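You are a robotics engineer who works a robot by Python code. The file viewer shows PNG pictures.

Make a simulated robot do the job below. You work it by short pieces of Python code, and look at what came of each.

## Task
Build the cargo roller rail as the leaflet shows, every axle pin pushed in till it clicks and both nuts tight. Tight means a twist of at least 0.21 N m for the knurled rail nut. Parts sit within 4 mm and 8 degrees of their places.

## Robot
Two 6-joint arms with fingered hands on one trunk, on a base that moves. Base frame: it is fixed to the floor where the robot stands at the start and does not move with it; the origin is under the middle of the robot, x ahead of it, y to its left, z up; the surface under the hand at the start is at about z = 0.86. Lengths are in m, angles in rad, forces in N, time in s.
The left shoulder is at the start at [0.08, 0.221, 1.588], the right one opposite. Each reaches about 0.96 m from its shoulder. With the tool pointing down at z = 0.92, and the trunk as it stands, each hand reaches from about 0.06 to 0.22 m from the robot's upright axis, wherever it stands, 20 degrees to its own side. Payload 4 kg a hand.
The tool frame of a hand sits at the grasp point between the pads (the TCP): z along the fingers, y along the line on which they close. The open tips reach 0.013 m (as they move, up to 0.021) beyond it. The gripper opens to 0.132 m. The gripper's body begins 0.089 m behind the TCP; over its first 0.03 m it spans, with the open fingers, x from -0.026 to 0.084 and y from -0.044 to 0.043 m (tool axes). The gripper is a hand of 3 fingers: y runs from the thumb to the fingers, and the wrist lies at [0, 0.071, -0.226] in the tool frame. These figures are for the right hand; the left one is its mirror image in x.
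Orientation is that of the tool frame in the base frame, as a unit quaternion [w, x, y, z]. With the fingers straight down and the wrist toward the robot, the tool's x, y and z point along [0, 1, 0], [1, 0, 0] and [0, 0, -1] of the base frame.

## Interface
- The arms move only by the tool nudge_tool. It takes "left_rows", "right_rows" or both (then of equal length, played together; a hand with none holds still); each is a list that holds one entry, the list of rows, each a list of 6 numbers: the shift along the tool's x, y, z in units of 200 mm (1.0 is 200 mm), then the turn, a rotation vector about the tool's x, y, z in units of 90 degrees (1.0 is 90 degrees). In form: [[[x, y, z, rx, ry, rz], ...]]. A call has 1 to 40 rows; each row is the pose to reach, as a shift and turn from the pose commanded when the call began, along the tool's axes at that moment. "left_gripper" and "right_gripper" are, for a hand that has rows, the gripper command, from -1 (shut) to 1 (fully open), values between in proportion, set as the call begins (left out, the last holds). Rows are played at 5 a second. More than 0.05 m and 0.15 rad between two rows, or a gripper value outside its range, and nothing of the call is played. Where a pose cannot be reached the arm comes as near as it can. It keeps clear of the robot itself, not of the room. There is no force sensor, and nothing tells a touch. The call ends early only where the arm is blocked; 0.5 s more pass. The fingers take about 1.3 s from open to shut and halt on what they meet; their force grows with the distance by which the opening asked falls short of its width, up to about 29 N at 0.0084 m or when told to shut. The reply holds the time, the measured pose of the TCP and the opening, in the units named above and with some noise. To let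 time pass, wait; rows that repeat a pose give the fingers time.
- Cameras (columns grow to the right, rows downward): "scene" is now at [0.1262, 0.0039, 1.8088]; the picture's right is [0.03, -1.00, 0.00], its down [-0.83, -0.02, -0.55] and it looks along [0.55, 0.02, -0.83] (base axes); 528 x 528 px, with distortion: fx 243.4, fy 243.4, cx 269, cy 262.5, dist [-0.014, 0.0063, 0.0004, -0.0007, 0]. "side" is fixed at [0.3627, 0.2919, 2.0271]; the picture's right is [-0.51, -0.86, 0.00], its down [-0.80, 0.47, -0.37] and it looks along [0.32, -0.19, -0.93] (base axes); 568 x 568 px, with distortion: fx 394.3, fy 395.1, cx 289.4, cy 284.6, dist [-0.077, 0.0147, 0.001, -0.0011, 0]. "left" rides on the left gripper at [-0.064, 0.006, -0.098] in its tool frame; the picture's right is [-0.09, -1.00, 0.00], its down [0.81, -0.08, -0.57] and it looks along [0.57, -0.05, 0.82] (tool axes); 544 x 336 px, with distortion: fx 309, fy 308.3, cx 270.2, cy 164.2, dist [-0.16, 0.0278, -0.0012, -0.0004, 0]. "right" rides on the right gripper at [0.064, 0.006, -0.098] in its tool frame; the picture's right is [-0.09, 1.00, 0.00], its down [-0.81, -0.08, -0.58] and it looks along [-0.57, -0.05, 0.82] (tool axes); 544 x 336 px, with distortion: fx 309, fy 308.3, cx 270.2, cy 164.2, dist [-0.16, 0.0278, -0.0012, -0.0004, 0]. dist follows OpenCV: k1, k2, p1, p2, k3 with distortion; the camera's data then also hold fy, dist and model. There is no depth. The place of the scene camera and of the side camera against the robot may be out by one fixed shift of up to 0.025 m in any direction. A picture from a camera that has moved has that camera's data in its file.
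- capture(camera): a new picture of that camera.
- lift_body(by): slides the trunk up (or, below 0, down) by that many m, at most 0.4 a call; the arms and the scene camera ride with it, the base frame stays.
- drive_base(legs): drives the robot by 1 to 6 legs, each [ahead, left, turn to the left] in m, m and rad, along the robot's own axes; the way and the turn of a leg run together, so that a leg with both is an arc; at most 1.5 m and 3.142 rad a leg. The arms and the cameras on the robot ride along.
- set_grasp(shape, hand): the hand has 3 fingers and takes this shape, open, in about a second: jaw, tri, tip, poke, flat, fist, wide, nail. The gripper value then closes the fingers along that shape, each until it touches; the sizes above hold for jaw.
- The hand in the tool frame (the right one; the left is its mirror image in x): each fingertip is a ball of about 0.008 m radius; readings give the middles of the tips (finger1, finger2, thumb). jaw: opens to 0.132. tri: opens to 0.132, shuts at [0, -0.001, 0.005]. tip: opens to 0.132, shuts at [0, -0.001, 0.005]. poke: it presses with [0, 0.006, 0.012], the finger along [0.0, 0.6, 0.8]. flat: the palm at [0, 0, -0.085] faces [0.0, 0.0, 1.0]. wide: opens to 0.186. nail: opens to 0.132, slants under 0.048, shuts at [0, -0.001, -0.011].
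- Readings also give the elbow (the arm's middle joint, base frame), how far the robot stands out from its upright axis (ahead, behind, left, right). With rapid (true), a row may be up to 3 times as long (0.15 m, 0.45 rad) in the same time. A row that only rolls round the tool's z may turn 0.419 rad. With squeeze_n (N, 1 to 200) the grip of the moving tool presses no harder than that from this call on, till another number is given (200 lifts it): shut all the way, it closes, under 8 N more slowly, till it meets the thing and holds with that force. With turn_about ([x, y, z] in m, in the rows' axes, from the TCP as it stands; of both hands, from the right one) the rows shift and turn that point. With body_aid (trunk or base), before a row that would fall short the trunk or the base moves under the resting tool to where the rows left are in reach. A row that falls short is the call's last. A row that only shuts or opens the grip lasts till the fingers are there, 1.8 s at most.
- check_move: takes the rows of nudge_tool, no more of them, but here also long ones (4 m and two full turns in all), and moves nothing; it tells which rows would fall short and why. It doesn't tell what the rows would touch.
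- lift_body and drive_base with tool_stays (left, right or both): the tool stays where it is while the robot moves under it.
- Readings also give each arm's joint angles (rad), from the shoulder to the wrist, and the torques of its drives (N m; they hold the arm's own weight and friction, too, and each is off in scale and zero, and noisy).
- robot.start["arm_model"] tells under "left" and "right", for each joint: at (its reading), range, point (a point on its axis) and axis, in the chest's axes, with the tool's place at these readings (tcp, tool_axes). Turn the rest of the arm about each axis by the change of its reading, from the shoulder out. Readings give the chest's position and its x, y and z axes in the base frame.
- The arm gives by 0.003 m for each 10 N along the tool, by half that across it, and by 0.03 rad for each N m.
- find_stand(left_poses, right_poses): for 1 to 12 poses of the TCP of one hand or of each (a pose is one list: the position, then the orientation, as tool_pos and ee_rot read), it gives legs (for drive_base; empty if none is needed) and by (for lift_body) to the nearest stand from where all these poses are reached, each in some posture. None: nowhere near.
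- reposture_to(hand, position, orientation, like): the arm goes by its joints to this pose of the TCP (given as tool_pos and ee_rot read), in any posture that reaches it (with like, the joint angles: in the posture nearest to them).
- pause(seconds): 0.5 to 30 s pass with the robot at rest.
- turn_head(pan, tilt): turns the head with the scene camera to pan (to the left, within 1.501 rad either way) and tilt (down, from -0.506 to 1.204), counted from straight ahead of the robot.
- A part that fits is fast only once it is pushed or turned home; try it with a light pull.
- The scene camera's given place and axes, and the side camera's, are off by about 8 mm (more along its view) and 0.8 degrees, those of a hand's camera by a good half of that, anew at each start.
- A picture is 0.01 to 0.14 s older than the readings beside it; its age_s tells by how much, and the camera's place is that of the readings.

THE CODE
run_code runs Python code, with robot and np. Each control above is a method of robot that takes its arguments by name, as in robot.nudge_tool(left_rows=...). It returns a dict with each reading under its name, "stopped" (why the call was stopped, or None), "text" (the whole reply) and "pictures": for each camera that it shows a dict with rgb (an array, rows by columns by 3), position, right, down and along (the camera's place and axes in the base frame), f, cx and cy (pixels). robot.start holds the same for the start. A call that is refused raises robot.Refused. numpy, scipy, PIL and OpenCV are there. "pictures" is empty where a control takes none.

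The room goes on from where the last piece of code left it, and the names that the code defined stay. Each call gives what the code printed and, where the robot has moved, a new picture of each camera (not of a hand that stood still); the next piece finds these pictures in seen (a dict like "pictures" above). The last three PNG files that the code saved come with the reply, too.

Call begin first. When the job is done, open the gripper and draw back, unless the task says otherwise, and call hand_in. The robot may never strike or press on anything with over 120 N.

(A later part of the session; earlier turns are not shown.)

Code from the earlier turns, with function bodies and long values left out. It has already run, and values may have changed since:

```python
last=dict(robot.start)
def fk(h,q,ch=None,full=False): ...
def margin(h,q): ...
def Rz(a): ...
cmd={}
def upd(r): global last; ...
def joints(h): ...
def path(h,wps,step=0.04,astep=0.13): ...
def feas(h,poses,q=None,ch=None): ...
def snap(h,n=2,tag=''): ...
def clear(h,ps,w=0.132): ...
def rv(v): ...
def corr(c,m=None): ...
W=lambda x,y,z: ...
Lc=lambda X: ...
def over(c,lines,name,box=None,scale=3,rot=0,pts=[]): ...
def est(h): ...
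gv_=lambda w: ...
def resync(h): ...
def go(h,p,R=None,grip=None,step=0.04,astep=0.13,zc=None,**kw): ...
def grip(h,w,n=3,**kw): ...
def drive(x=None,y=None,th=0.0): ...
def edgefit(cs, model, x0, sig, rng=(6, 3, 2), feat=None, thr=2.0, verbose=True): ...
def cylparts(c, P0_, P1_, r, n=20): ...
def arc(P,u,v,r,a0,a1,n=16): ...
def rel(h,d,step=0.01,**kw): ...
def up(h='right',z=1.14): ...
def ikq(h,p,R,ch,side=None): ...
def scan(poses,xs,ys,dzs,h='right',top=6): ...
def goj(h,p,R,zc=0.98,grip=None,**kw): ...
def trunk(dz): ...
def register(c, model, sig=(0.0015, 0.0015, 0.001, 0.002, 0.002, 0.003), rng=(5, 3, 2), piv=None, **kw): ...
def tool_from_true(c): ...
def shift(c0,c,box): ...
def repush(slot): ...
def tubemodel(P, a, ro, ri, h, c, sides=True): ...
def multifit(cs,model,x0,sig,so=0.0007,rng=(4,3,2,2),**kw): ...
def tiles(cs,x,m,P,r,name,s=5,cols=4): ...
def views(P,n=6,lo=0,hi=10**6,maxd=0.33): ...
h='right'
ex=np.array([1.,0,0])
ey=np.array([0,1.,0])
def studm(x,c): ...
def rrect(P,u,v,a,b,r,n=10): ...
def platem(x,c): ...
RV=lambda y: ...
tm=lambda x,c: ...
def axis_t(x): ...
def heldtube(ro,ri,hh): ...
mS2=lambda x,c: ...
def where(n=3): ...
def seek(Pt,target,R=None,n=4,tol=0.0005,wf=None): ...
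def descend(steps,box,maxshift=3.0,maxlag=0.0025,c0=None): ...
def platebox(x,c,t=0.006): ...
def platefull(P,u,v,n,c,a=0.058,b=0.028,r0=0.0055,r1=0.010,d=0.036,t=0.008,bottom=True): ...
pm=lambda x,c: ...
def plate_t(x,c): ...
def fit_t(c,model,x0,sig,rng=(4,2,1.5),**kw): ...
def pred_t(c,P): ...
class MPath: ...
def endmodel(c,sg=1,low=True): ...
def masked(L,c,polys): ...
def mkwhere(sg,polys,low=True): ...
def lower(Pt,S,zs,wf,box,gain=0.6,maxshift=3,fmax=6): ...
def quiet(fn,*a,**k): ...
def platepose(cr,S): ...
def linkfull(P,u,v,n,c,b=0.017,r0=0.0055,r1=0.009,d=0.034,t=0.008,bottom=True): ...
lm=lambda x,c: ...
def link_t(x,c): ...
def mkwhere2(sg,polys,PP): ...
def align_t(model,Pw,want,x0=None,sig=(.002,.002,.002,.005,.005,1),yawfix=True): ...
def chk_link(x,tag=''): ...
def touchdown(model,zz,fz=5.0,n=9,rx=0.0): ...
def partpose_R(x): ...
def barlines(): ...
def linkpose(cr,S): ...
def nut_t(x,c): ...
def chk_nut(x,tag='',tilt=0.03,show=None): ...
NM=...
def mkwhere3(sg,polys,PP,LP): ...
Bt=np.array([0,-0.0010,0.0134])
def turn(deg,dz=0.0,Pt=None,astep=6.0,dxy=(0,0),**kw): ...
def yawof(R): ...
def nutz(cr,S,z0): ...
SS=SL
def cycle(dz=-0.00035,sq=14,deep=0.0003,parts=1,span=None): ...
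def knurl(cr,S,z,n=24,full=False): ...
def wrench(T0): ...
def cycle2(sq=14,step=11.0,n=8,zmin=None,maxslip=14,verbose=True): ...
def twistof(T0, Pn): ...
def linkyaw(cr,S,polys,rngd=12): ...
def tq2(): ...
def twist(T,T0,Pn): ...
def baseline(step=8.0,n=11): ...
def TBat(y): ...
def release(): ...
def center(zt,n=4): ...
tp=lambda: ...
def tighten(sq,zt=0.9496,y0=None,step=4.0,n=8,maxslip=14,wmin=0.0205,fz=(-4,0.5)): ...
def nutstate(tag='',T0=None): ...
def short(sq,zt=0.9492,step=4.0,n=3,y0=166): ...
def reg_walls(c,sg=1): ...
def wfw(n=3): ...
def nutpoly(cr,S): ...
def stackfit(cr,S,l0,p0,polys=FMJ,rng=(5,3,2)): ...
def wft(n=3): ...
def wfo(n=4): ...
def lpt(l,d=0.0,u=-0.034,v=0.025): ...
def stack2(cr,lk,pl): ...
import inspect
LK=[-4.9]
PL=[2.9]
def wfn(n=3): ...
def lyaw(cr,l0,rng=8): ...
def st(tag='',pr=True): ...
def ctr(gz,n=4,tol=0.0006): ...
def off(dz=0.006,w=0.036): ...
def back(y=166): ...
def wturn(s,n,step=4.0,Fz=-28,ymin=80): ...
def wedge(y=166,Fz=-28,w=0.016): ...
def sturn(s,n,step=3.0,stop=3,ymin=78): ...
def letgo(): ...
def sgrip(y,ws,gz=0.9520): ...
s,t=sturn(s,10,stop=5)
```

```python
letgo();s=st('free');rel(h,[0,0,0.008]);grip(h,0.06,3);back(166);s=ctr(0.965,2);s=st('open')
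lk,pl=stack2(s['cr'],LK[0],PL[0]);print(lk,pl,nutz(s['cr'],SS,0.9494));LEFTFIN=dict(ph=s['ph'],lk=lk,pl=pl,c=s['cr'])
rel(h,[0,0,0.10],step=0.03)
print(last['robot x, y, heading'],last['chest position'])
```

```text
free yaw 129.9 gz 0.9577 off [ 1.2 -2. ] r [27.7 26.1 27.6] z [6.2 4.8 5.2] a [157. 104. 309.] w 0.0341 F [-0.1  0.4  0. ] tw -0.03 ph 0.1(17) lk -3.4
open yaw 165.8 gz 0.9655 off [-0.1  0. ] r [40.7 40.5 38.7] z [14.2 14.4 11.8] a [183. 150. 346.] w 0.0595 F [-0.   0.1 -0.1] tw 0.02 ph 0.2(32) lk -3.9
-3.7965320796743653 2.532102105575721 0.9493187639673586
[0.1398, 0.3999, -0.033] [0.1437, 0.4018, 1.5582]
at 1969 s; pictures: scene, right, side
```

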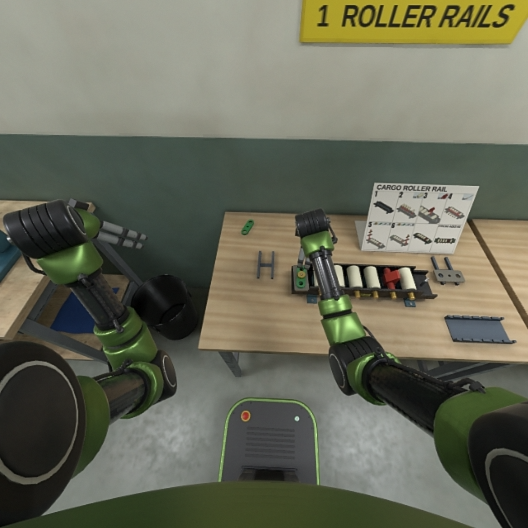

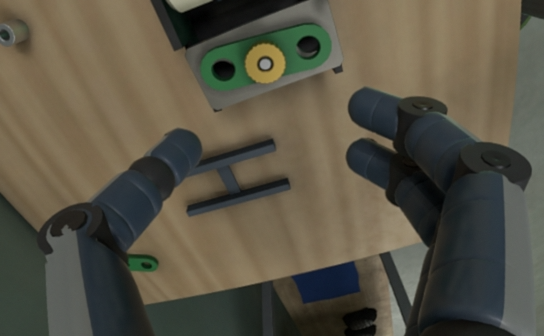

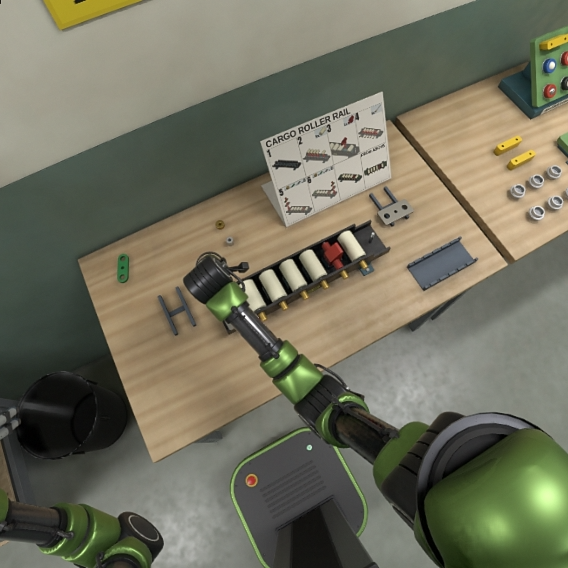

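```python
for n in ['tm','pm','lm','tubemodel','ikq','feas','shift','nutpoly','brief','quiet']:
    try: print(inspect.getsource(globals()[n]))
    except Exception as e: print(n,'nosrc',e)
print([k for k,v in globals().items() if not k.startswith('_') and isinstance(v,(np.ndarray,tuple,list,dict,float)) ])
SR=W(0.0005,-0.2448,0.9508);print(SR)
sp=np.array([0.973,0.176,0.8825])
scan([(sp,RV(88)),(sp+[0,0,0.12],RV(88))],[0.2,0.24,0.28],[0.16,0.2,0.24,0.28],[-0.16,-0.12,-0.08,-0.05])
scan([(sp,RV(100)),(sp+[0,0,0.12],RV(100))],[0.2,0.24,0.28],[0.16,0.2,0.24,0.28],[-0.16,-0.12,-0.08,-0.05])
```

```text
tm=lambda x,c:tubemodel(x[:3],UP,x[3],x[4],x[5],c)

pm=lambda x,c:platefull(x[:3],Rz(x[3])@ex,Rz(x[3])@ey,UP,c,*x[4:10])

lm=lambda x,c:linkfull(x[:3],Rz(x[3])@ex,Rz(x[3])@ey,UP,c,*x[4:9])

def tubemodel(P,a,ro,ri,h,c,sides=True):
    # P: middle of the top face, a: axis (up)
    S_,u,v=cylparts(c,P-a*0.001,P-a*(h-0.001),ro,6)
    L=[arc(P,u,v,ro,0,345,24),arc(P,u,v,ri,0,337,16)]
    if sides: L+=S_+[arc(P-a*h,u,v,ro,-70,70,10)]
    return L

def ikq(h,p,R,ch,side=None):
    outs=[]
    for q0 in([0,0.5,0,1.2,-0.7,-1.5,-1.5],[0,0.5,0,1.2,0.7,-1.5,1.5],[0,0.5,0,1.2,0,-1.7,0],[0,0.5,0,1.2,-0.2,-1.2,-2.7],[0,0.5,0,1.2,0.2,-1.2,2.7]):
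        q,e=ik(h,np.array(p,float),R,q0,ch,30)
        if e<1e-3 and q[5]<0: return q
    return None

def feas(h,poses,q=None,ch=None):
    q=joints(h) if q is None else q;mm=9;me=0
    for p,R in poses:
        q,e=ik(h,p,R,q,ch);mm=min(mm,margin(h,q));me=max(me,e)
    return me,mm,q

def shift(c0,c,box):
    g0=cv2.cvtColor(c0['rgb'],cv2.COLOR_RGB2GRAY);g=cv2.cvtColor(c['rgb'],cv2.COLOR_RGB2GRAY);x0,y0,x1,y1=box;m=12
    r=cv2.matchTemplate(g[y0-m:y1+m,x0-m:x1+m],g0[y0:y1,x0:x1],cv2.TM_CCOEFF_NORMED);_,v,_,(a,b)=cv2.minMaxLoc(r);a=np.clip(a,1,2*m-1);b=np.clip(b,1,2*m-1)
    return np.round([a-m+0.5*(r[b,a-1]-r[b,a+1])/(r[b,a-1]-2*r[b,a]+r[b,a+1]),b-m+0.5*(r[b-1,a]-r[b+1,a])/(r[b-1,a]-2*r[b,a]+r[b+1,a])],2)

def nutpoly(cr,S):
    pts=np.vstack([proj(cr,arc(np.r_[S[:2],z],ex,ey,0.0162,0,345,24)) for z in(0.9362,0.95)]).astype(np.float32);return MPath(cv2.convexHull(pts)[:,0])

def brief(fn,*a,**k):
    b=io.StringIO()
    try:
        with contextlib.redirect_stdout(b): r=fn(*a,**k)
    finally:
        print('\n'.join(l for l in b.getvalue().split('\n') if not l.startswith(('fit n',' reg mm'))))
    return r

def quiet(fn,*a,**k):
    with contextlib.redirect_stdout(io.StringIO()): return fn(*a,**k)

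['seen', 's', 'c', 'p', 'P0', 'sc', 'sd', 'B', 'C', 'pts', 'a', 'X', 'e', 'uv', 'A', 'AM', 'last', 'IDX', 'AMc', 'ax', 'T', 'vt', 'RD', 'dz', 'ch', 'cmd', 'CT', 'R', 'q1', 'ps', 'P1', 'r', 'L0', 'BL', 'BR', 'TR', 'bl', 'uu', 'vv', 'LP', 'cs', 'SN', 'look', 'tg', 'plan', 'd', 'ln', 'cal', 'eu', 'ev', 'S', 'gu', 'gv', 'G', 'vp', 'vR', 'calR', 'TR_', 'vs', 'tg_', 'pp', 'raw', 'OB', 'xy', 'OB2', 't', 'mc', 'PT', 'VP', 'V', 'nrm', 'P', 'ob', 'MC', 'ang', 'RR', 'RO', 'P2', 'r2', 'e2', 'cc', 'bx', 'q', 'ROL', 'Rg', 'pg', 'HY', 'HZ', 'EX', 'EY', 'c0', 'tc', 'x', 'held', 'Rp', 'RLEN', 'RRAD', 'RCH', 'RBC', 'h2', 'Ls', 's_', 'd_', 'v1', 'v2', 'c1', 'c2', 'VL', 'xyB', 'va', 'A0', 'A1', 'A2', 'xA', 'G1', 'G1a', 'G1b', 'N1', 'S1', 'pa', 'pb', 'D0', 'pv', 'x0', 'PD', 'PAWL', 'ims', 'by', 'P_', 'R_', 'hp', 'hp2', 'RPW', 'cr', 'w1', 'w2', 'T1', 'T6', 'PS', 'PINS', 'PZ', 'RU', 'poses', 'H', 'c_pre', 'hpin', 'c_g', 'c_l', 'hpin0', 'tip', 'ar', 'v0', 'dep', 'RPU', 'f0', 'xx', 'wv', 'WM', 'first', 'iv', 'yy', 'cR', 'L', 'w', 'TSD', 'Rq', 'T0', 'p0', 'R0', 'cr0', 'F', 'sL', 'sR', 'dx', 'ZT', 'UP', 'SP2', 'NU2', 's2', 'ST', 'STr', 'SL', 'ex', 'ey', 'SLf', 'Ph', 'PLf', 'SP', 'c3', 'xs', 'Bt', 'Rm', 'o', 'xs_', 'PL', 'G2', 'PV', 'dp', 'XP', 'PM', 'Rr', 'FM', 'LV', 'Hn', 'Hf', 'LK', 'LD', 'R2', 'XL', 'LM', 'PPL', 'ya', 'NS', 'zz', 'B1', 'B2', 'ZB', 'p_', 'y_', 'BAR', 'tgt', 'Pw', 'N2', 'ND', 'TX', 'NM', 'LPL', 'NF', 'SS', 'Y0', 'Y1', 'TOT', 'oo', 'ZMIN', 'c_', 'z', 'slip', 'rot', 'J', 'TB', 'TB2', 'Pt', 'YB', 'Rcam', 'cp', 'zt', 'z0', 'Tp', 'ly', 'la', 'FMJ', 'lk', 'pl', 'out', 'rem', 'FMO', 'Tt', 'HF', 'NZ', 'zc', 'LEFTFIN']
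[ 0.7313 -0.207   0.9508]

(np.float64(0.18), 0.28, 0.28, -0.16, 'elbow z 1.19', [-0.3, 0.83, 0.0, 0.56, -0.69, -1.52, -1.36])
at 1969 s; pictures: none, as the robot has not moved
```

```python
print({k:v for k,v in last.items() if k not in('pictures','text')})
def scan2(poses,stands,dzs,top=8):
    out=[]
    for (bx,by,th) in stands:
        for dz in dzs:
            ch=(np.array([bx,by,1.587+dz]),Rz(th));m=9;qs=[];ez=9
            for p,R in poses:
                q=ikq(h,p,R,ch)
                if q is None: m=-1;break
                m=min(m,margin(h,q),q[3]-0.3);qs.append(q);ez=min(ez,fk(h,q,ch,True)[2][2,2])
            if m>0: out.append((round(float(m),2),bx,by,th,dz,'elbow z %.2f'%ez,np.round(qs[0],2).tolist()))
    out.sort(key=lambda a:-a[0])
    for o in out[:top]: print(o)
    print()
stands=[(bx,by,th) for bx in(0.24,0.28) for by in(0.2,0.28) for th in(0,20,40)]
scan2([(sp,RV(100)),(sp+[0,0,0.12],RV(100))],stands,[-0.16,-0.10,-0.05])
n1=np.array([1.05,0.175,0.874])
scan2([(n1,RV(100)),(n1+[0,0,0.12],RV(100))],stands,[-0.2,-0.16,-0.10])
g1=np.array([1.069,0.521,0.87])
for yw in(60,240,150): scan2([(g1,RV(yw)),(g1+[0,0,0.10],RV(yw))],[(0.28,0.28,th) for th in(20,40,60)]+[(0.19,0.6,th) for th in(20,40,60)]+[(0.3,0.9,th) for th in(0,20,40,60)],[-0.24,-0.2,-0.16])
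```

```text
{'stopped': None, 'clock': 1968.5, 'left_tool_pos': [0.6523, 0.7896, 1.3165], 'left_ee_rot': [-0.035, 0.928, -0.22, 0.298], 'left_grip_width': 0.1318, 'left_shape': 'jaw', 'left_fingertips': [[-0.0115, 0.0746, 0.0053], [0.0112, 0.0744, 0.0054], [-0.0003, -0.0743, 0.0041]], 'left_joint angles': [0.461, 0.19, 0.0, 2.503, -0.201, -1.656, -2.37], 'left_joint torques': [-0.57, 10.29, -0.02, 3.75, -0.06, 0.46, 0.15], 'left_elbow': [0.3253, 0.6643, 1.1956], 'right_tool_pos': [0.7448, 0.2828, 1.0671], 'right_ee_rot': [-0.013, -0.614, 0.789, 0.015], 'right_grip_width': 0.0596, 'right_shape': 'jaw', 'right_fingertips': [[0.0121, 0.038, 0.0046], [-0.0113, 0.0381, 0.0044], [-0.0002, -0.0395, 0.0045]], 'right_joint angles': [-0.284, 0.314, 0.0, 1.611, -0.305, -1.339, -2.667], 'right_joint torques': [0.18, 14.46, -0.29, 7.31, -0.26, 0.19, 0.05], 'right_elbow': [0.3593, 0.2158, 1.2113], 'trunk travel left (down, up)': [-0.81, 0.03], 'robot x, y, heading': [0.1398, 0.3999, -0.033], 'stands out': [0.685, 0.29, 0.488, 0.308], 'chest position': [0.1437, 0.4018, 1.5582], 'chest axes': [[0.9994, -0.0355, -0.0023], [0.0355, 0.9994, -0.0008], [0.0023, 0.0007, 1.0]], 'head pan, tilt': [0.028, 0.981], 'arm_model': {'left': {'at': [0.71384, 0.56688, 0.0, 0.88401, -0.47316, -1.97083, -0.7833], 'range': [[-1.8675, 1.8675], [-1.15192, 2.16421], [0.0, 0.0], [0.03491, 2.56563], [-2.86234, 2.86234], [-2.00713, 2.00713], [-3.00197, 3.00197]], 'point': [[0.0747, 0.2196, 0.1041], [0.075, 0.2197, 0.0005], [0.121, 0.2593, -0.0942], [0.2524, 0.3727, -0.2947], [0.3312, 0.4409, -0.3452], [0.5059, 0.5921, -0.3723], [0.4611, 0.5921, -0.4262]], 'axis': [[-0.0031, -0.0007, 1.0], [0.6547, -0.7559, 0.0015], [0.0, 0.0, 0.0], [0.6547, -0.7559, 0.0015], [-0.7508, -0.6501, 0.1167], [0.543, -0.7081, -0.4513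], [0.6387, -0.0005, 0.7694]], 'slides': [False, False, False, False, False, False, False], 'tcp': [0.4363, 0.5922, -0.5983], 'tool_axes': [[-0.0001, 1.0, 0.0007], [1.0, 0.0001, 0.0053], [0.0053, 0.0007, -1.0]]}, 'right': {'at': [0.1597, 0.71855, 0.0, 0.6147, -0.11345, -2.02161, -0.17261], 'range': [[-1.8675, 1.8675], [-1.15192, 2.16421], [0.0, 0.0], [0.03491, 2.56563], [-2.86234, 2.86234], [-2.00713, 2.00713], [-3.00197, 3.00197]], 'point': [[0.0747, -0.2221, 0.1038], [0.075, -0.222, 0.0002], [0.1484, -0.2337, -0.0843], [0.3477, -0.2656, -0.2563], [0.4441, -0.281, -0.3186], [0.6675, -0.3169, -0.3727], [0.6227, -0.3169, -0.4265]], 'axis': [[0.0031, 0.0007, -1.0], [-0.159, -0.9873, -0.0012], [0.0, 0.0, 0.0], [-0.159, -0.9873, -0.0012], [0.9603, -0.1543, -0.2324], [-0.132, -0.9853, 0.1088], [-0.6397, 0.0008, -0.7686]], 'slides': [False, False, False, False, False, False, False], 'tcp': [0.5977, -0.3167, -0.5986], 'tool_axes': [[0.0, 1.0, 0.001], [1.0, 0.0, 0.0041], [0.0041, 0.001, -1.0]]}}, "right joints allow a turn about the tool's z of": [1.396, -0.175], "left joints allow a turn about the tool's z of": [0.698, -0.524]}
(0.31, 0.24, 0.28, 40, -0.05, 'elbow z 1.21', [0.53, 0.46, 0.0, 0.89, -0.71, -1.4, -1.44])
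(0.28, 0.28, 0.28, 20, -0.05, 'elbow z 1.22', [0.08, 0.58, 0.0, 0.68, -0.71, -1.4, -1.3])
(0.26, 0.28, 0.28, 40, -0.05, 'elbow z 1.19', [0.52, 0.32, 0.0, 1.11, -0.71, -1.47, -1.48])
(0.25, 0.24, 0.2, 40, -0.05, 'elbow z 1.22', [0.39, 0.55, 0.0, 0.75, -0.7, -1.45, -1.29])
(0.25, 0.24, 0.28, 20, -0.1, 'elbow z 1.21', [0.1, 0.69, 0.0, 0.65, -0.7, -1.44, -1.36])
(0.21, 0.24, 0.28, 40, -0.1, 'elbow z 1.16', [0.53, 0.42, 0.0, 1.11, -0.7, -1.53, -1.55])
(0.18, 0.28, 0.2, 40, -0.05, 'elbow z 1.20', [0.36, 0.39, 0.0, 1.0, -0.69, -1.54, -1.34])
(0.18, 0.28, 0.28, 0, -0.16, 'elbow z 1.19', [-0.3, 0.83, 0.0, 0.56, -0.69, -1.52, -1.36])

(0.28, 0.28, 0.28, 40, -0.1, 'elbow z 1.18', [0.55, 0.56, 0.0, 0.85, -0.71, -1.44, -1.49])
(0.24, 0.24, 0.28, 40, -0.16, 'elbow z 1.16', [0.56, 0.68, 0.0, 0.83, -0.7, -1.5, -1.55])
(0.23, 0.28, 0.2, 40, -0.1, 'elbow z 1.20', [0.41, 0.64, 0.0, 0.71, -0.7, -1.48, -1.34])
(0.23, 0.28, 0.28, 20, -0.16, 'elbow z 1.18', [0.11, 0.81, 0.0, 0.58, -0.7, -1.47, -1.41])
(0.19, 0.24, 0.2, 40, -0.16, 'elbow z 1.17', [0.43, 0.76, 0.0, 0.68, -0.7, -1.53, -1.41])
(0.17, 0.24, 0.28, 40, -0.2, 'elbow z 1.11', [0.56, 0.66, 0.0, 0.98, -0.7, -1.6, -1.64])
(0.17, 0.28, 0.28, 40, -0.16, 'elbow z 1.12', [0.55, 0.52, 0.0, 1.09, -0.7, -1.59, -1.62])
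(0.16, 0.28, 0.28, 20, -0.2, 'elbow z 1.14', [0.11, 0.76, 0.0, 0.79, -0.7, -1.6, -1.51])

(0.2, 0.3, 0.9, 60, -0.2, 'elbow z 1.15', [1.49, 0.81, 0.0, 0.7, -0.7, -1.58, -1.47])
(0.14, 0.3, 0.9, 40, -0.16, 'elbow z 1.19', [1.01, 0.88, 0.0, 0.44, -0.68, -1.51, -1.25])
(0.13, 0.3, 0.9, 60, -0.24, 'elbow z 1.11', [1.49, 0.78, 0.0, 0.86, -0.7, -1.68, -1.56])
(0.13, 0.3, 0.9, 60, -0.16, 'elbow z 1.19', [1.49, 0.89, 0.0, 0.43, -0.71, -1.43, -1.34])
(0.12, 0.3, 0.9, 40, -0.2, 'elbow z 1.15', [1.01, 0.8, 0.0, 0.71, -0.69, -1.66, -1.37])
(0.07, 0.3, 0.9, 20, -0.24, 'elbow z 1.16', [0.55, 1.01, 0.0, 0.42, -0.66, -1.67, -1.23])
(0.05, 0.3, 0.9, 40, -0.24, 'elbow z 1.11', [1.01, 0.78, 0.0, 0.86, -0.7, -1.76, -1.46])

(0.5, 0.28, 0.28, 60, -0.16, 'elbow z 1.13', [0.64, 0.55, 0.0, 1.04, 0.46, -1.05, 2.38])
(0.49, 0.19, 0.6, 40, -0.24, 'elbow z 1.12', [0.73, 0.82, 0.0, 0.79, 0.63, -1.29, 1.99])
(0.45, 0.28, 0.28, 60, -0.2, 'elbow z 1.09', [0.64, 0.54, 0.0, 1.17, 0.43, -1.15, 2.44])
(0.45, 0.19, 0.6, 60, -0.2, 'elbow z 1.13', [1.2, 0.73, 0.0, 0.84, 0.66, -1.34, 1.86])
(0.43, 0.28, 0.28, 40, -0.2, 'elbow z 1.15', [0.2, 0.77, 0.0, 0.76, 0.42, -0.96, 2.45])
(0.42, 0.28, 0.28, 60, -0.24, 'elbow z 1.05', [0.64, 0.55, 0.0, 1.27, 0.41, -1.25, 2.48])
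(0.39, 0.28, 0.28, 40, -0.24, 'elbow z 1.10', [0.2, 0.76, 0.0, 0.9, 0.39, -1.07, 2.51])
(0.37, 0.19, 0.6, 60, -0.24, 'elbow z 1.09', [1.2, 0.72, 0.0, 0.97, 0.65, -1.43, 1.94])

(0.53, 0.28, 0.28, 60, -0.16, 'elbow z 1.15', [0.47, 0.63, 0.0, 0.89, -0.65, -1.24, -1.92])
(0.51, 0.19, 0.6, 40, -0.2, 'elbow z 1.14', [0.57, 0.74, 0.0, 0.82, -0.47, -1.03, -2.36])
(0.47, 0.19, 0.6, 40, -0.24, 'elbow z 1.09', [0.57, 0.73, 0.0, 0.96, -0.44, -1.14, -2.42])
(0.45, 0.28, 0.28, 60, -0.2, 'elbow z 1.10', [0.47, 0.62, 0.0, 1.03, -0.63, -1.34, -2.0])
(0.4, 0.19, 0.6, 60, -0.16, 'elbow z 1.14', [1.04, 0.61, 0.0, 0.93, -0.41, -0.96, -2.48])
(0.37, 0.28, 0.28, 60, -0.24, 'elbow z 1.07', [0.47, 0.62, 0.0, 1.14, -0.62, -1.43, -2.06])
(0.37, 0.19, 0.6, 60, -0.2, 'elbow z 1.10', [1.04, 0.6, 0.0, 1.07, -0.38, -1.07, -2.54])
(0.33, 0.19, 0.6, 40, -0.16, 'elbow z 1.17', [0.57, 0.78, 0.0, 0.63, -0.52, -0.89, -2.27])
at 1969 s; pictures: none, as the robot has not moved
```

```python
def turnbase(th):
    b=last['robot x, y, heading'];r=upd(robot.drive_base(legs=[[0.0,0.0,float(np.radians(th)-b[2])]]));print('turn',r['stopped'],r['robot x, y, heading'])
    upd(robot.pause(seconds=0.5));resync('right');resync('left')
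up()
drive(0.10,0.24);turnbase(40);drive(0.25,0.27)
trunk(-0.06);resync('right');print(np.round(cmd[h][0],3),last['left_tool_pos'],last['stands out'])
```

```text
drive None [0.099, 0.238, -0.035] [0.1012, 0.2374, 1.5567]
turn None [0.1007, 0.2394, 0.707]
drive None [0.2505, 0.2682, 0.705] [0.2476, 0.2711, 1.5569]
lift None [0.2487, 0.2715, 1.5306]
[0.773 0.591 1.11 ] [0.3631, 0.9004, 1.2872] [0.637, 0.29, 0.488, 0.315]
at 1981 s; pictures: scene, right, left, side
```

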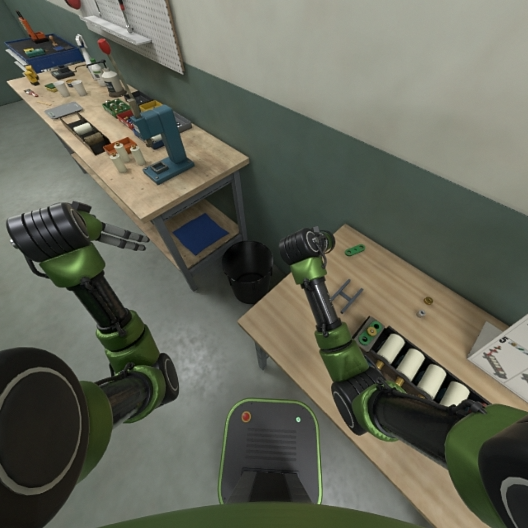

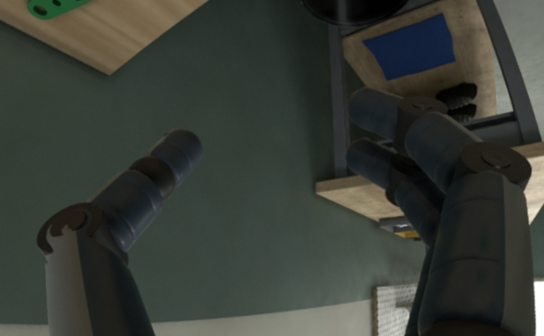

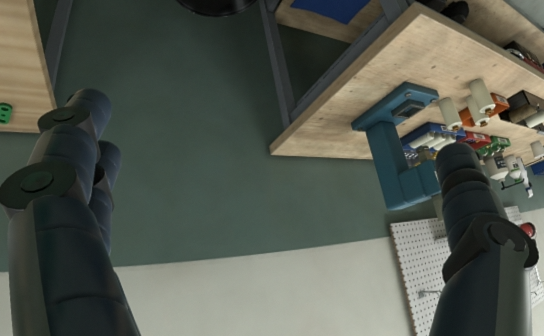

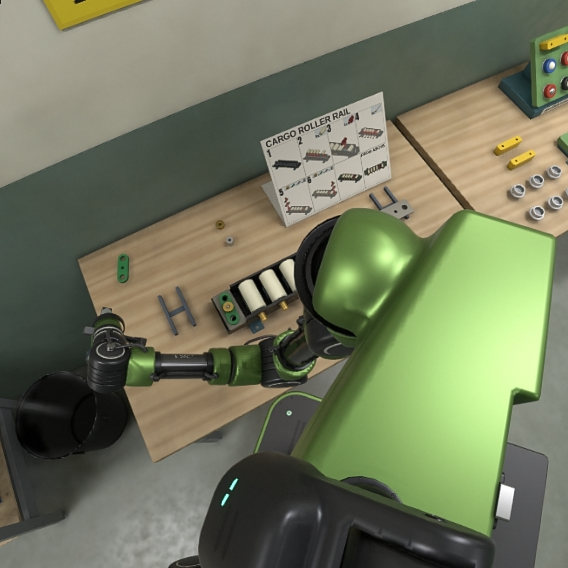

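```python
goj(h,[0.93,0.19,1.06],RV(98),zc=1.0)
go(h,[0.973,0.176,0.95],RV(98),grip=gv_(0.05),squeeze_n=200)
upd(robot.pause(seconds=0.6));c=snap(h,3);cc=corr(c)
x=edgefit([cc],tm,[0.973,0.176,0.8858,0.0108,0.0058,0.0256],[.004,.004,.001,.0002,.0003,.0003],rng=(10,6,3,2));print(np.round(x,4))
xn=edgefit([cc],tm,[1.05,0.175,0.873,0.0147,0.0057,0.012],[.004,.004,.001,.0002,.0003,.0003],rng=(10,6,3,2));print(np.round(xn,4))
over(cc,tm(x,cc)+tm(xn,cc),'a.png',None,2);print(np.round(joints(h),2))
```

```text
fit n 68 med px 0.22 inl 0.88
[0.9714 0.1768 0.8857 0.0108 0.0057 0.0247]
fit n 64 med px 0.20 inl 0.80
[1.0493 0.176  0.873  0.015  0.0052 0.0112]
[ 0.52  0.38  0.    1.24 -0.7  -1.63 -1.57]
at 1986 s; pictures: scene, right, side, a.png
```

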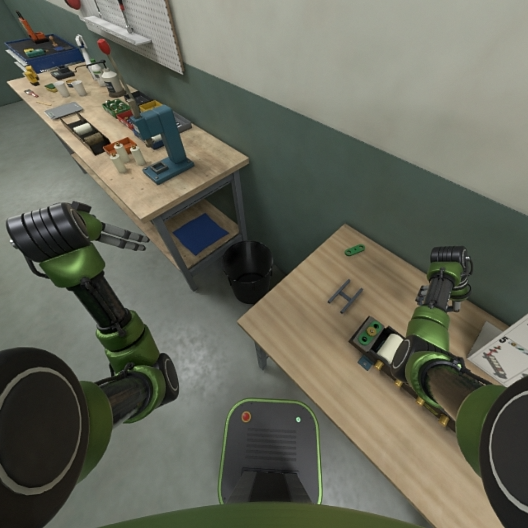

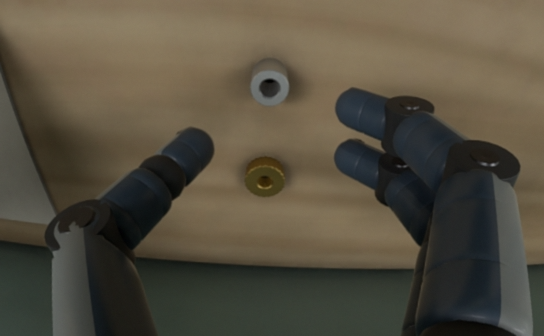

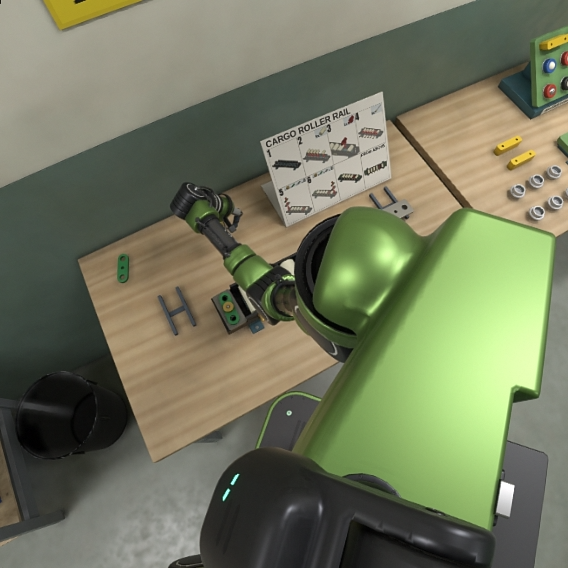

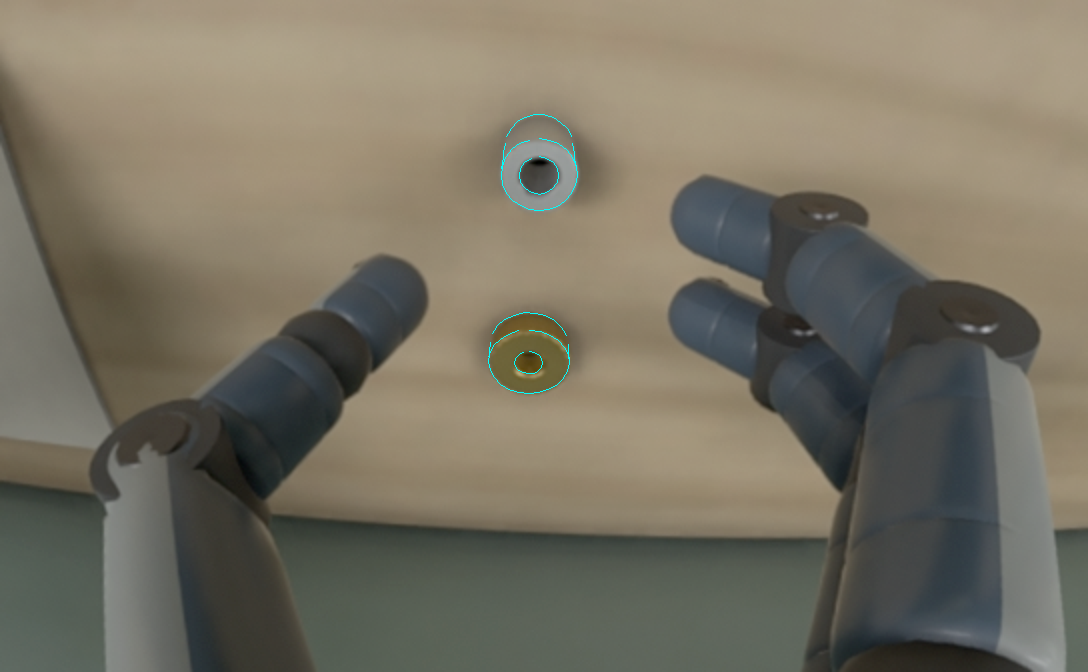

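```python
SP1=x[:3].copy();N1p=xn[:3].copy()
def sp_t(x,c):
    a=np.array([x[4],-x[3],1.]);a=-a/np.linalg.norm(a);return tubemodel(x[:3],a,0.0108,0.0057,0.0256,c)
R=RV(98)
go(h,np.r_[SP1[:2],0.915]-R@[0,0.002,0],R,grip=gv_(0.036),step=0.02)
for i in range(2):
    upd(robot.pause(seconds=0.6));c=snap(h,3);x,tc=fit_t(c,sp_t,np.r_[pred_t(c,SP1),0,0,0],[.002,.002,.001,.005,.005,1],rng=(6,4,2,1.5));print(np.round(x,4))
    go(h,cmd[h][0]+cmd[h][1]@np.r_[x[0],x[1]-0.002,0],step=0.006)
e=est(h)[0];print(e)
rel(h,[0,0,0.8825-e[2]],step=0.008);upd(robot.pause(seconds=0.6));c=snap(h,3);x,tc=fit_t(c,sp_t,np.r_[0,0.002,-0.0033,0,0,0],[.002,.002,.001,.005,.005,1],rng=(6,4,2,1.5));print(np.round(x,4),est(h)[0])
over(tc,sp_t(x,tc),'a.png',(150,60,400,220),4)
```

```text
fit n 66 med px 0.27 inl 0.86
[-0.0011 -0.0004  0.0292 -0.0001 -0.0216  0.    ]
fit n 65 med px 0.26 inl 0.82
[ 0.0007  0.0027  0.0293  0.0012 -0.0177  0.    ]
[0.9721 0.1731 0.9163]
fit n 65 med px 0.22 inl 0.75
[ 0.0007  0.0023 -0.0045 -0.0005 -0.0226  0.    ] [0.9715 0.1728 0.8814]
at 1991 s; pictures: scene, right, side, a.png
```

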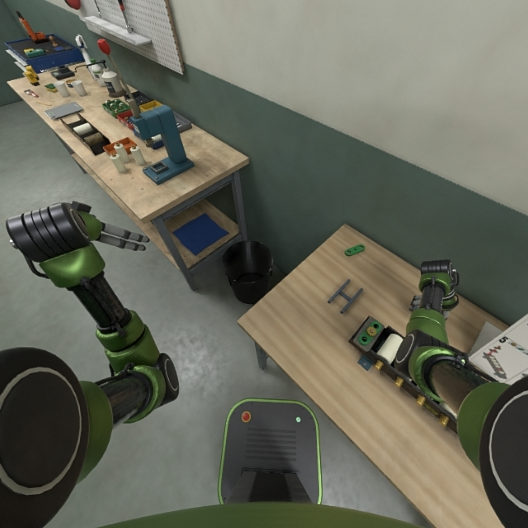

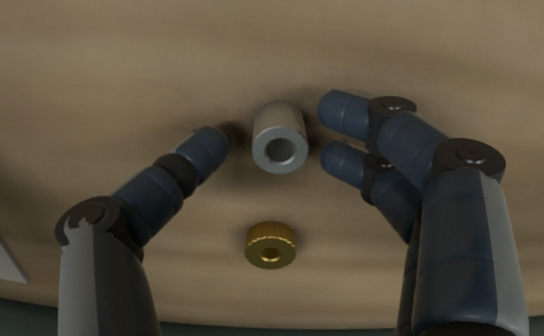

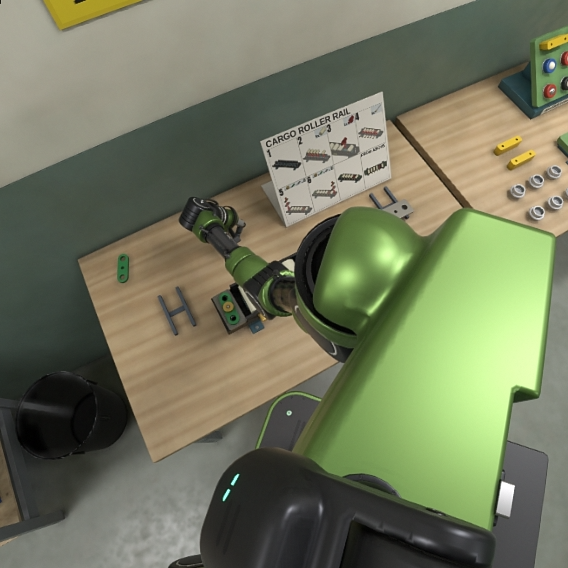

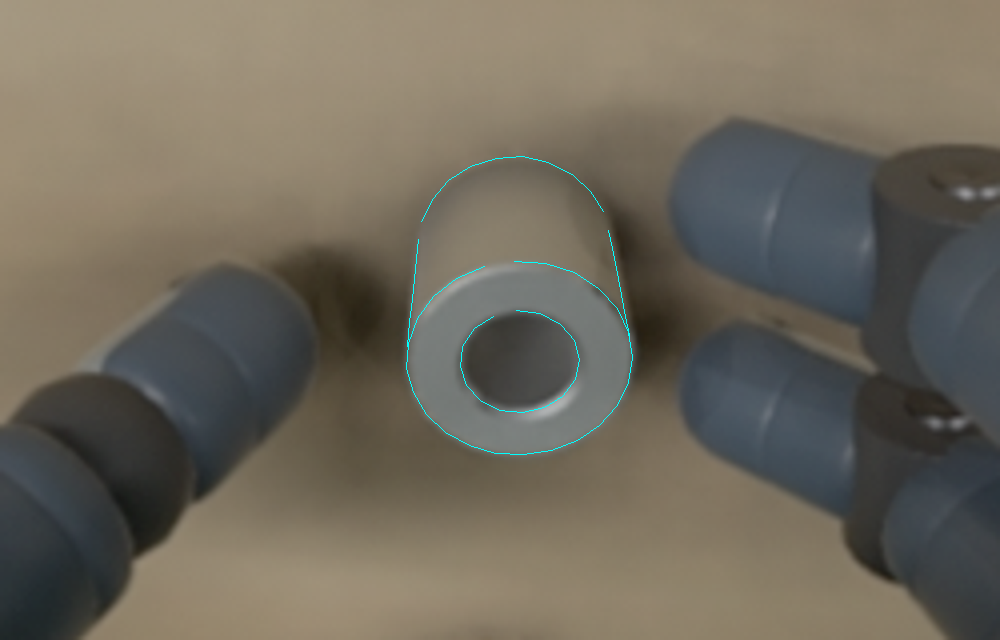

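```python
def chk_sp(x,tag='',tilt=0.03):
    c=snap(h,3);x,tc=fit_t(c,sp_t,np.array(x,float),[.002,.002,.001,tilt,tilt,1],verbose=False,rng=(4,2,1.5));print(tag,np.round(x[:5],4),last['right_grip_width']);return x,tc
x,tc=chk_sp(x,'open')
grip(h,0.0,7,squeeze_n=6);x,tc=chk_sp(x,'6N')
grip(h,0.0,3,squeeze_n=15);x,tc=chk_sp(x,'15N')
rel(h,[0,0,0.02],step=0.005);x,tc=chk_sp(x,'up')
rel(h,[0,0,0.13],step=0.02);x,tc=chk_sp(x,'up')
over(tc,sp_t(x,tc),'a.png',(150,60,400,220),4)
```

```text
open [ 0.0006  0.0023 -0.0044 -0.0025 -0.0246] 0.0362
6N [ 0.0005  0.0028 -0.0043  0.0161 -0.0231] 0.0145
15N [ 0.0003  0.0039 -0.0047  0.0477 -0.0223] 0.0141
up [ 0.      0.0038 -0.0046  0.0274 -0.014 ] 0.0141
up [-0.      0.0038 -0.0048  0.0238 -0.0125] 0.0141
at 1998 s; pictures: scene, right, side, a.png
```

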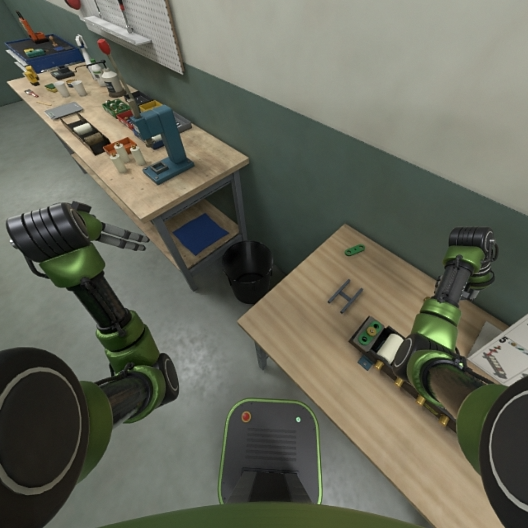

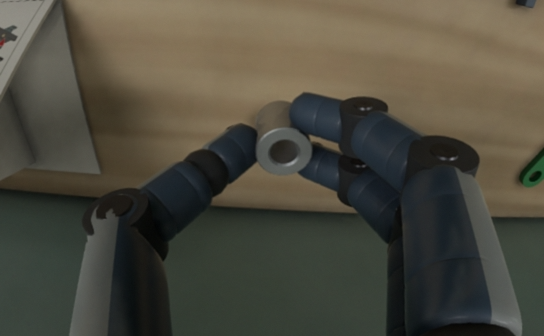

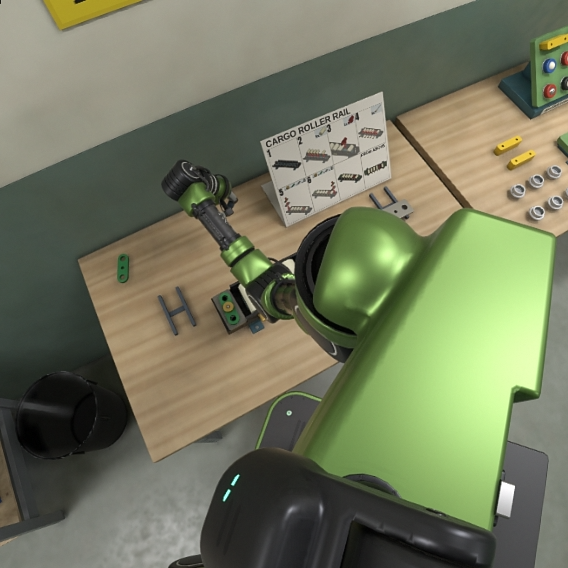

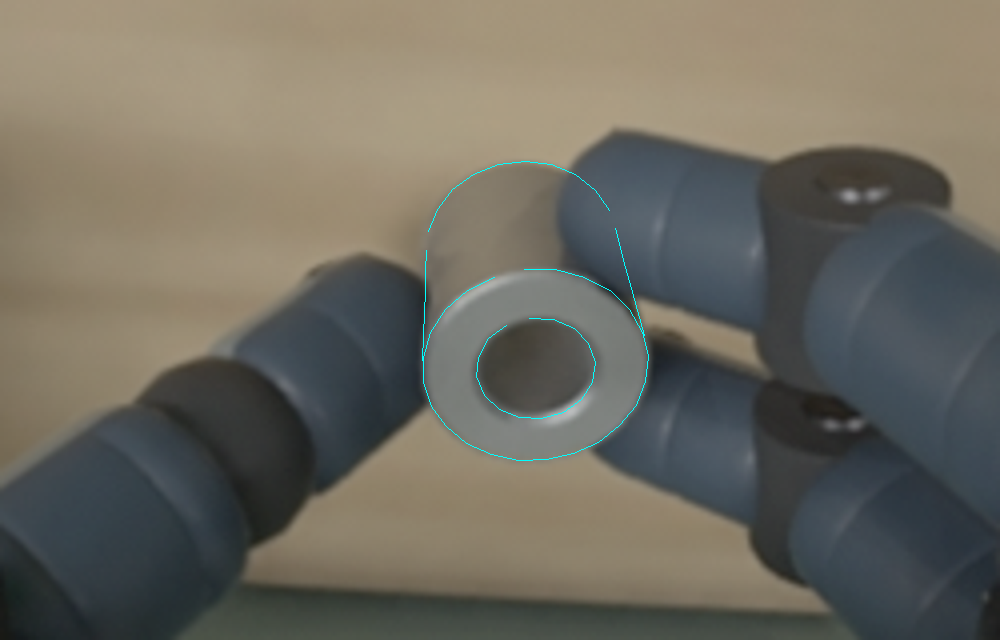

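```python
XS=x.copy()
def relpose(a,b,z,yaw):
    bx,by,th=last['robot x, y, heading'];return np.r_[np.array([bx,by])+(Rz(np.degrees(th))@[a,b,0])[:2],z],RV(yaw+np.degrees(th))
p,R=relpose(0.62,-0.20,1.06,90);ps=path(h,[(p,R)]);print(feas(h,ps),clear(h,ps))
go(h,p,R,zc=1.0)
drive(0.10,0.24);turnbase(0);drive(0.08,0.05);trunk(-0.05);resync(h)
x,tc=chk_sp(XS,'carried');print(np.round(cmd[h][0],3))
```

```text
(np.float64(8.190305985561903e-06), np.float64(0.08713923079198183), array([-0.1629,  0.5023,  0.    ,  1.3713, -0.7375, -1.9063, -1.6485])) (np.float64(1.02), 9)
drive None [0.1007, 0.2421, 0.706] [0.1036, 0.2453, 1.5301]
turn None [0.0979, 0.2407, 0.01]
drive None [0.0822, 0.0558, 0.016] [0.0843, 0.0511, 1.5306]
lift None [0.0844, 0.0517, 1.5353]
carried [-0.0005  0.0033 -0.0048  0.0371  0.0001] 0.0147
[ 0.707 -0.143  1.068]
at 2009 s; pictures: scene, right, left, side
```

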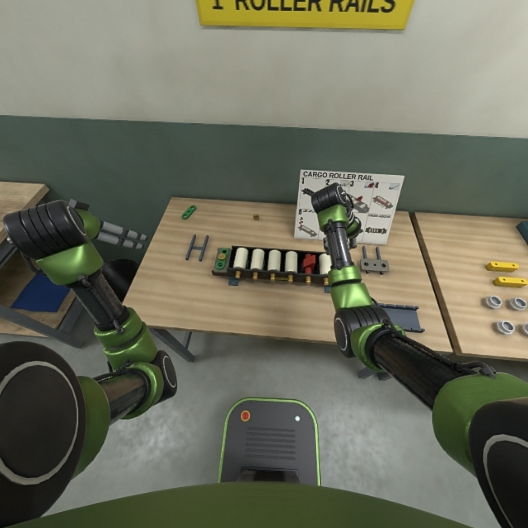

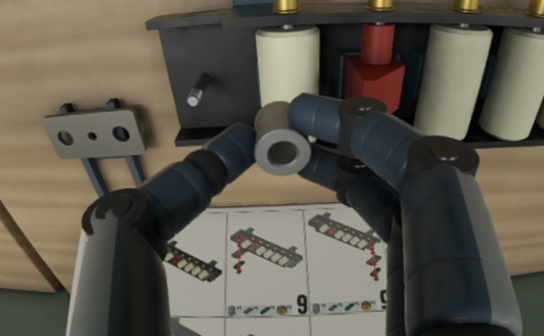

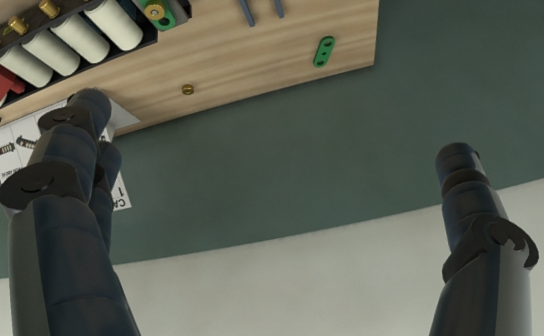

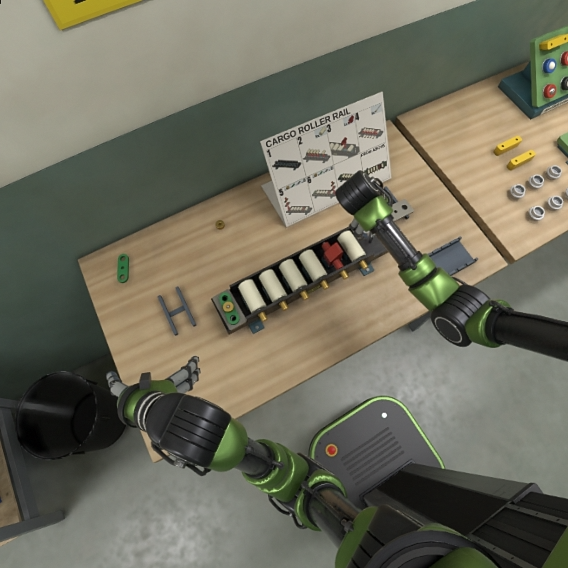

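```python
SG=-1;wf=mkwhere(-1,NM,True);R=RV(88.15)
crs=[]
for d in((0.0,0.0,0.085),(0.012,0.0,0.045),(0.0,-0.03,0.05)):
    go(h,SR+np.array(d)-R@[0,0.003,0],R,step=0.02);upd(robot.pause(seconds=0.6));p,Rm,cr=wf(3);crs.append(cr)
    x=edgefit([cr],studm,np.r_[SR,0.0039],[.002,.002,.0002,.0002],rng=(6,3,2));print(np.round(Lc(x[:3]),4),round(x[3],4))
x=edgefit(crs,studm,np.r_[x[:3],0.0039],[.002,.002,.002,.0002],rng=(3,2));print('all',np.round(Lc(x[:3]),4),round(x[3],4))
over(crs[1],masked(endmodel(crs[1],-1,True),crs[1],NM)+studm(x,crs[1]),'a.png',None,2)
over(crs[2],masked(endmodel(crs[2],-1,True),crs[2],NM)+studm(x,crs[2]),'b.png',None,2)
```

```text
reg mm [0.1 0.1 1.5] deg [-0.01 -0.01  0.07]
fit n 28 med px 0.06 inl 1.00
[ 0.0006 -0.2444  0.9508] 0.0039
 reg mm [-0.4  0.1  0.6] deg [-0.04 -0.    0.06]
fit n 28 med px 0.07 inl 1.00
[ 0.0005 -0.2444  0.9508] 0.0039
 reg mm [1.6 0.4 0.5] deg [-0.01 -0.02  0.17]
fit n 24 med px 0.32 inl 0.67
[-0.0013 -0.2449  0.9508] 0.005
fit n 70 med px 0.16 inl 0.89
all [ 0.0013 -0.2444  0.9488] 0.0039
at 2015 s; pictures: scene, right, side, a.png, b.png
```

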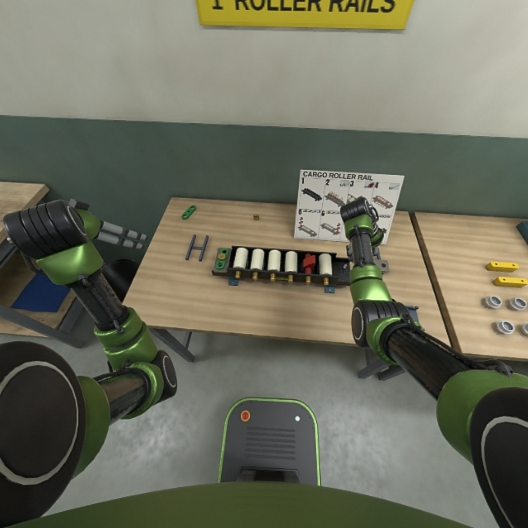

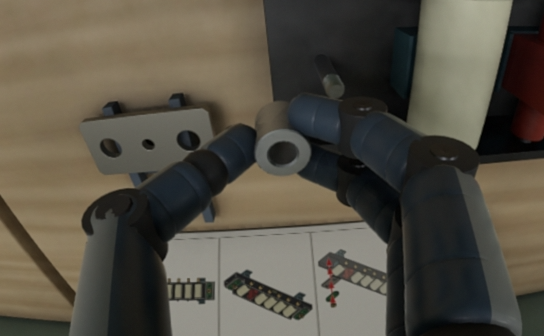

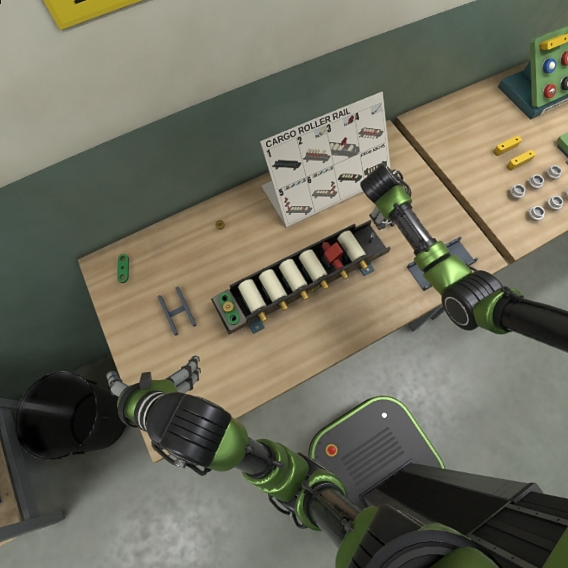

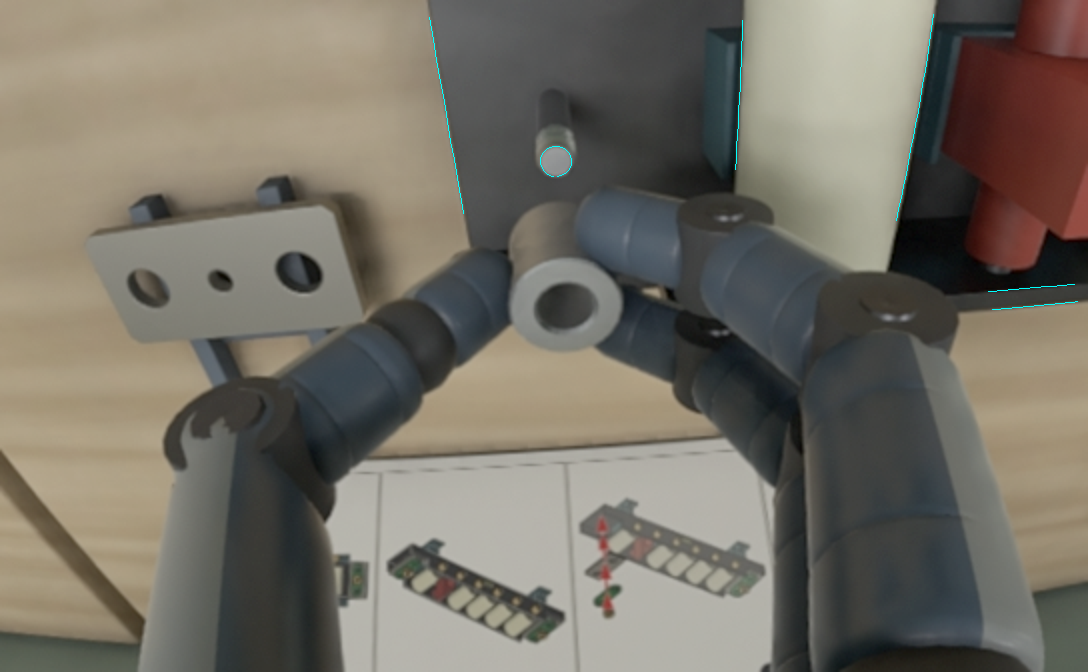

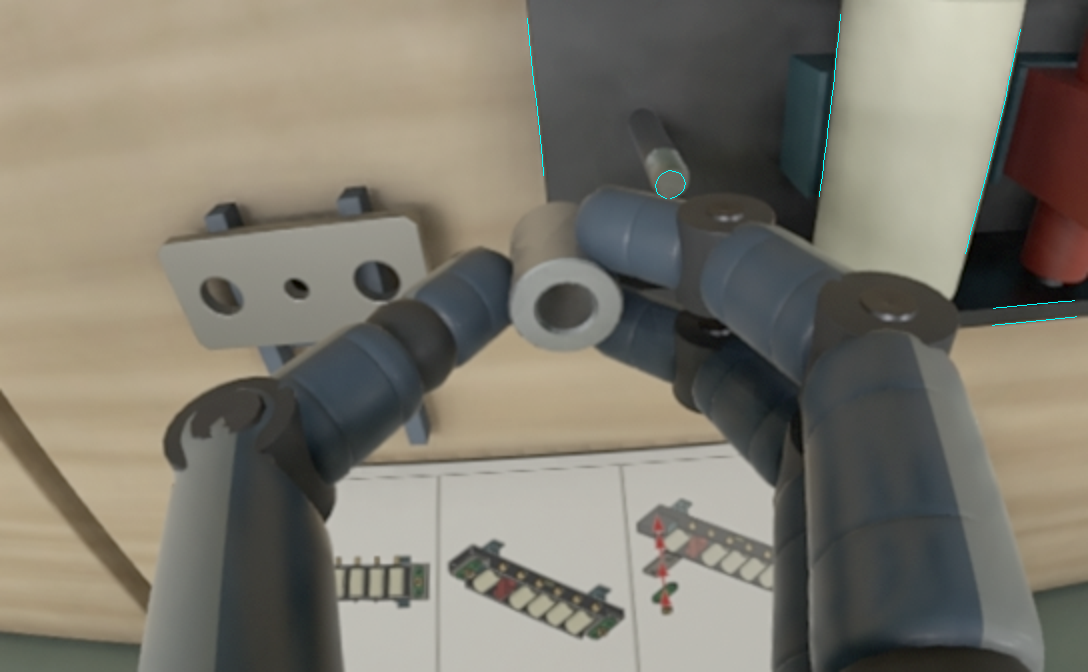

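```python
SR=W(0.0005,-0.2444,0.9508);SS=SR.copy()
x,tc=chk_sp(XS,'held');XS=x.copy();ax_=np.array([x[4]+0.022,-x[3],1.]);BS=x[:3]+0.0256*ax_;print(BS)
def studlines(cc,S,zf=0.8942):
    S_,u,v=cylparts(cc,np.r_[S[:2],0.935],np.r_[S[:2],zf+0.002],0.005,14)
    return [arc(S,ex,ey,0.0039,0,345,24)]+S_+[arc(np.r_[S[:2],zf],u,v,0.005,-70,70,10)]
SPM=NM
def wfs(n=3):
    c=snap('right',n);cr=quiet(register,corr(c),lambda cc:masked(endmodel(cc,SG,True)+studlines(cc,SS),cc,SPM),sig=(.0015,.0015,.0007,.001,.001,.002),rng=(4,2,2),verbose=False);p,R=tool_from_true(cr);return p,R,cr
R=RV(88.15)@rv([-0.6*XS[3],0,0])
go(h,SR+[0,0,0.045]-R@BS,R,step=0.02)
p,Rm,cr=seek(BS,SR+[0,0,0.045],None,wf=wfs);print(np.round(Rm@ax_,3))
over(cr,masked(endmodel(cr,-1,True)+studlines(cr,SS),cr,SPM),'a.png',(150,0,450,200),4)
```

```text
held [-0.0005  0.0033 -0.0049  0.0251  0.0121] 0.0147
[0.0004 0.0026 0.0207]
 seek err mm [-0.3 -1.8  3.3] deg [0. 0. 0.]
 seek err mm [-0.2  1.   0.8] deg [0. 0. 0.]
 seek err mm [-0.3  1.   0.7] deg [0. 0. 0.]
 seek err mm [-0.   0.3 -0.6] deg [0. 0. 0.]
[-0.041 -0.007 -1.   ]
at 2019 s; pictures: scene, right, side, a.png
```

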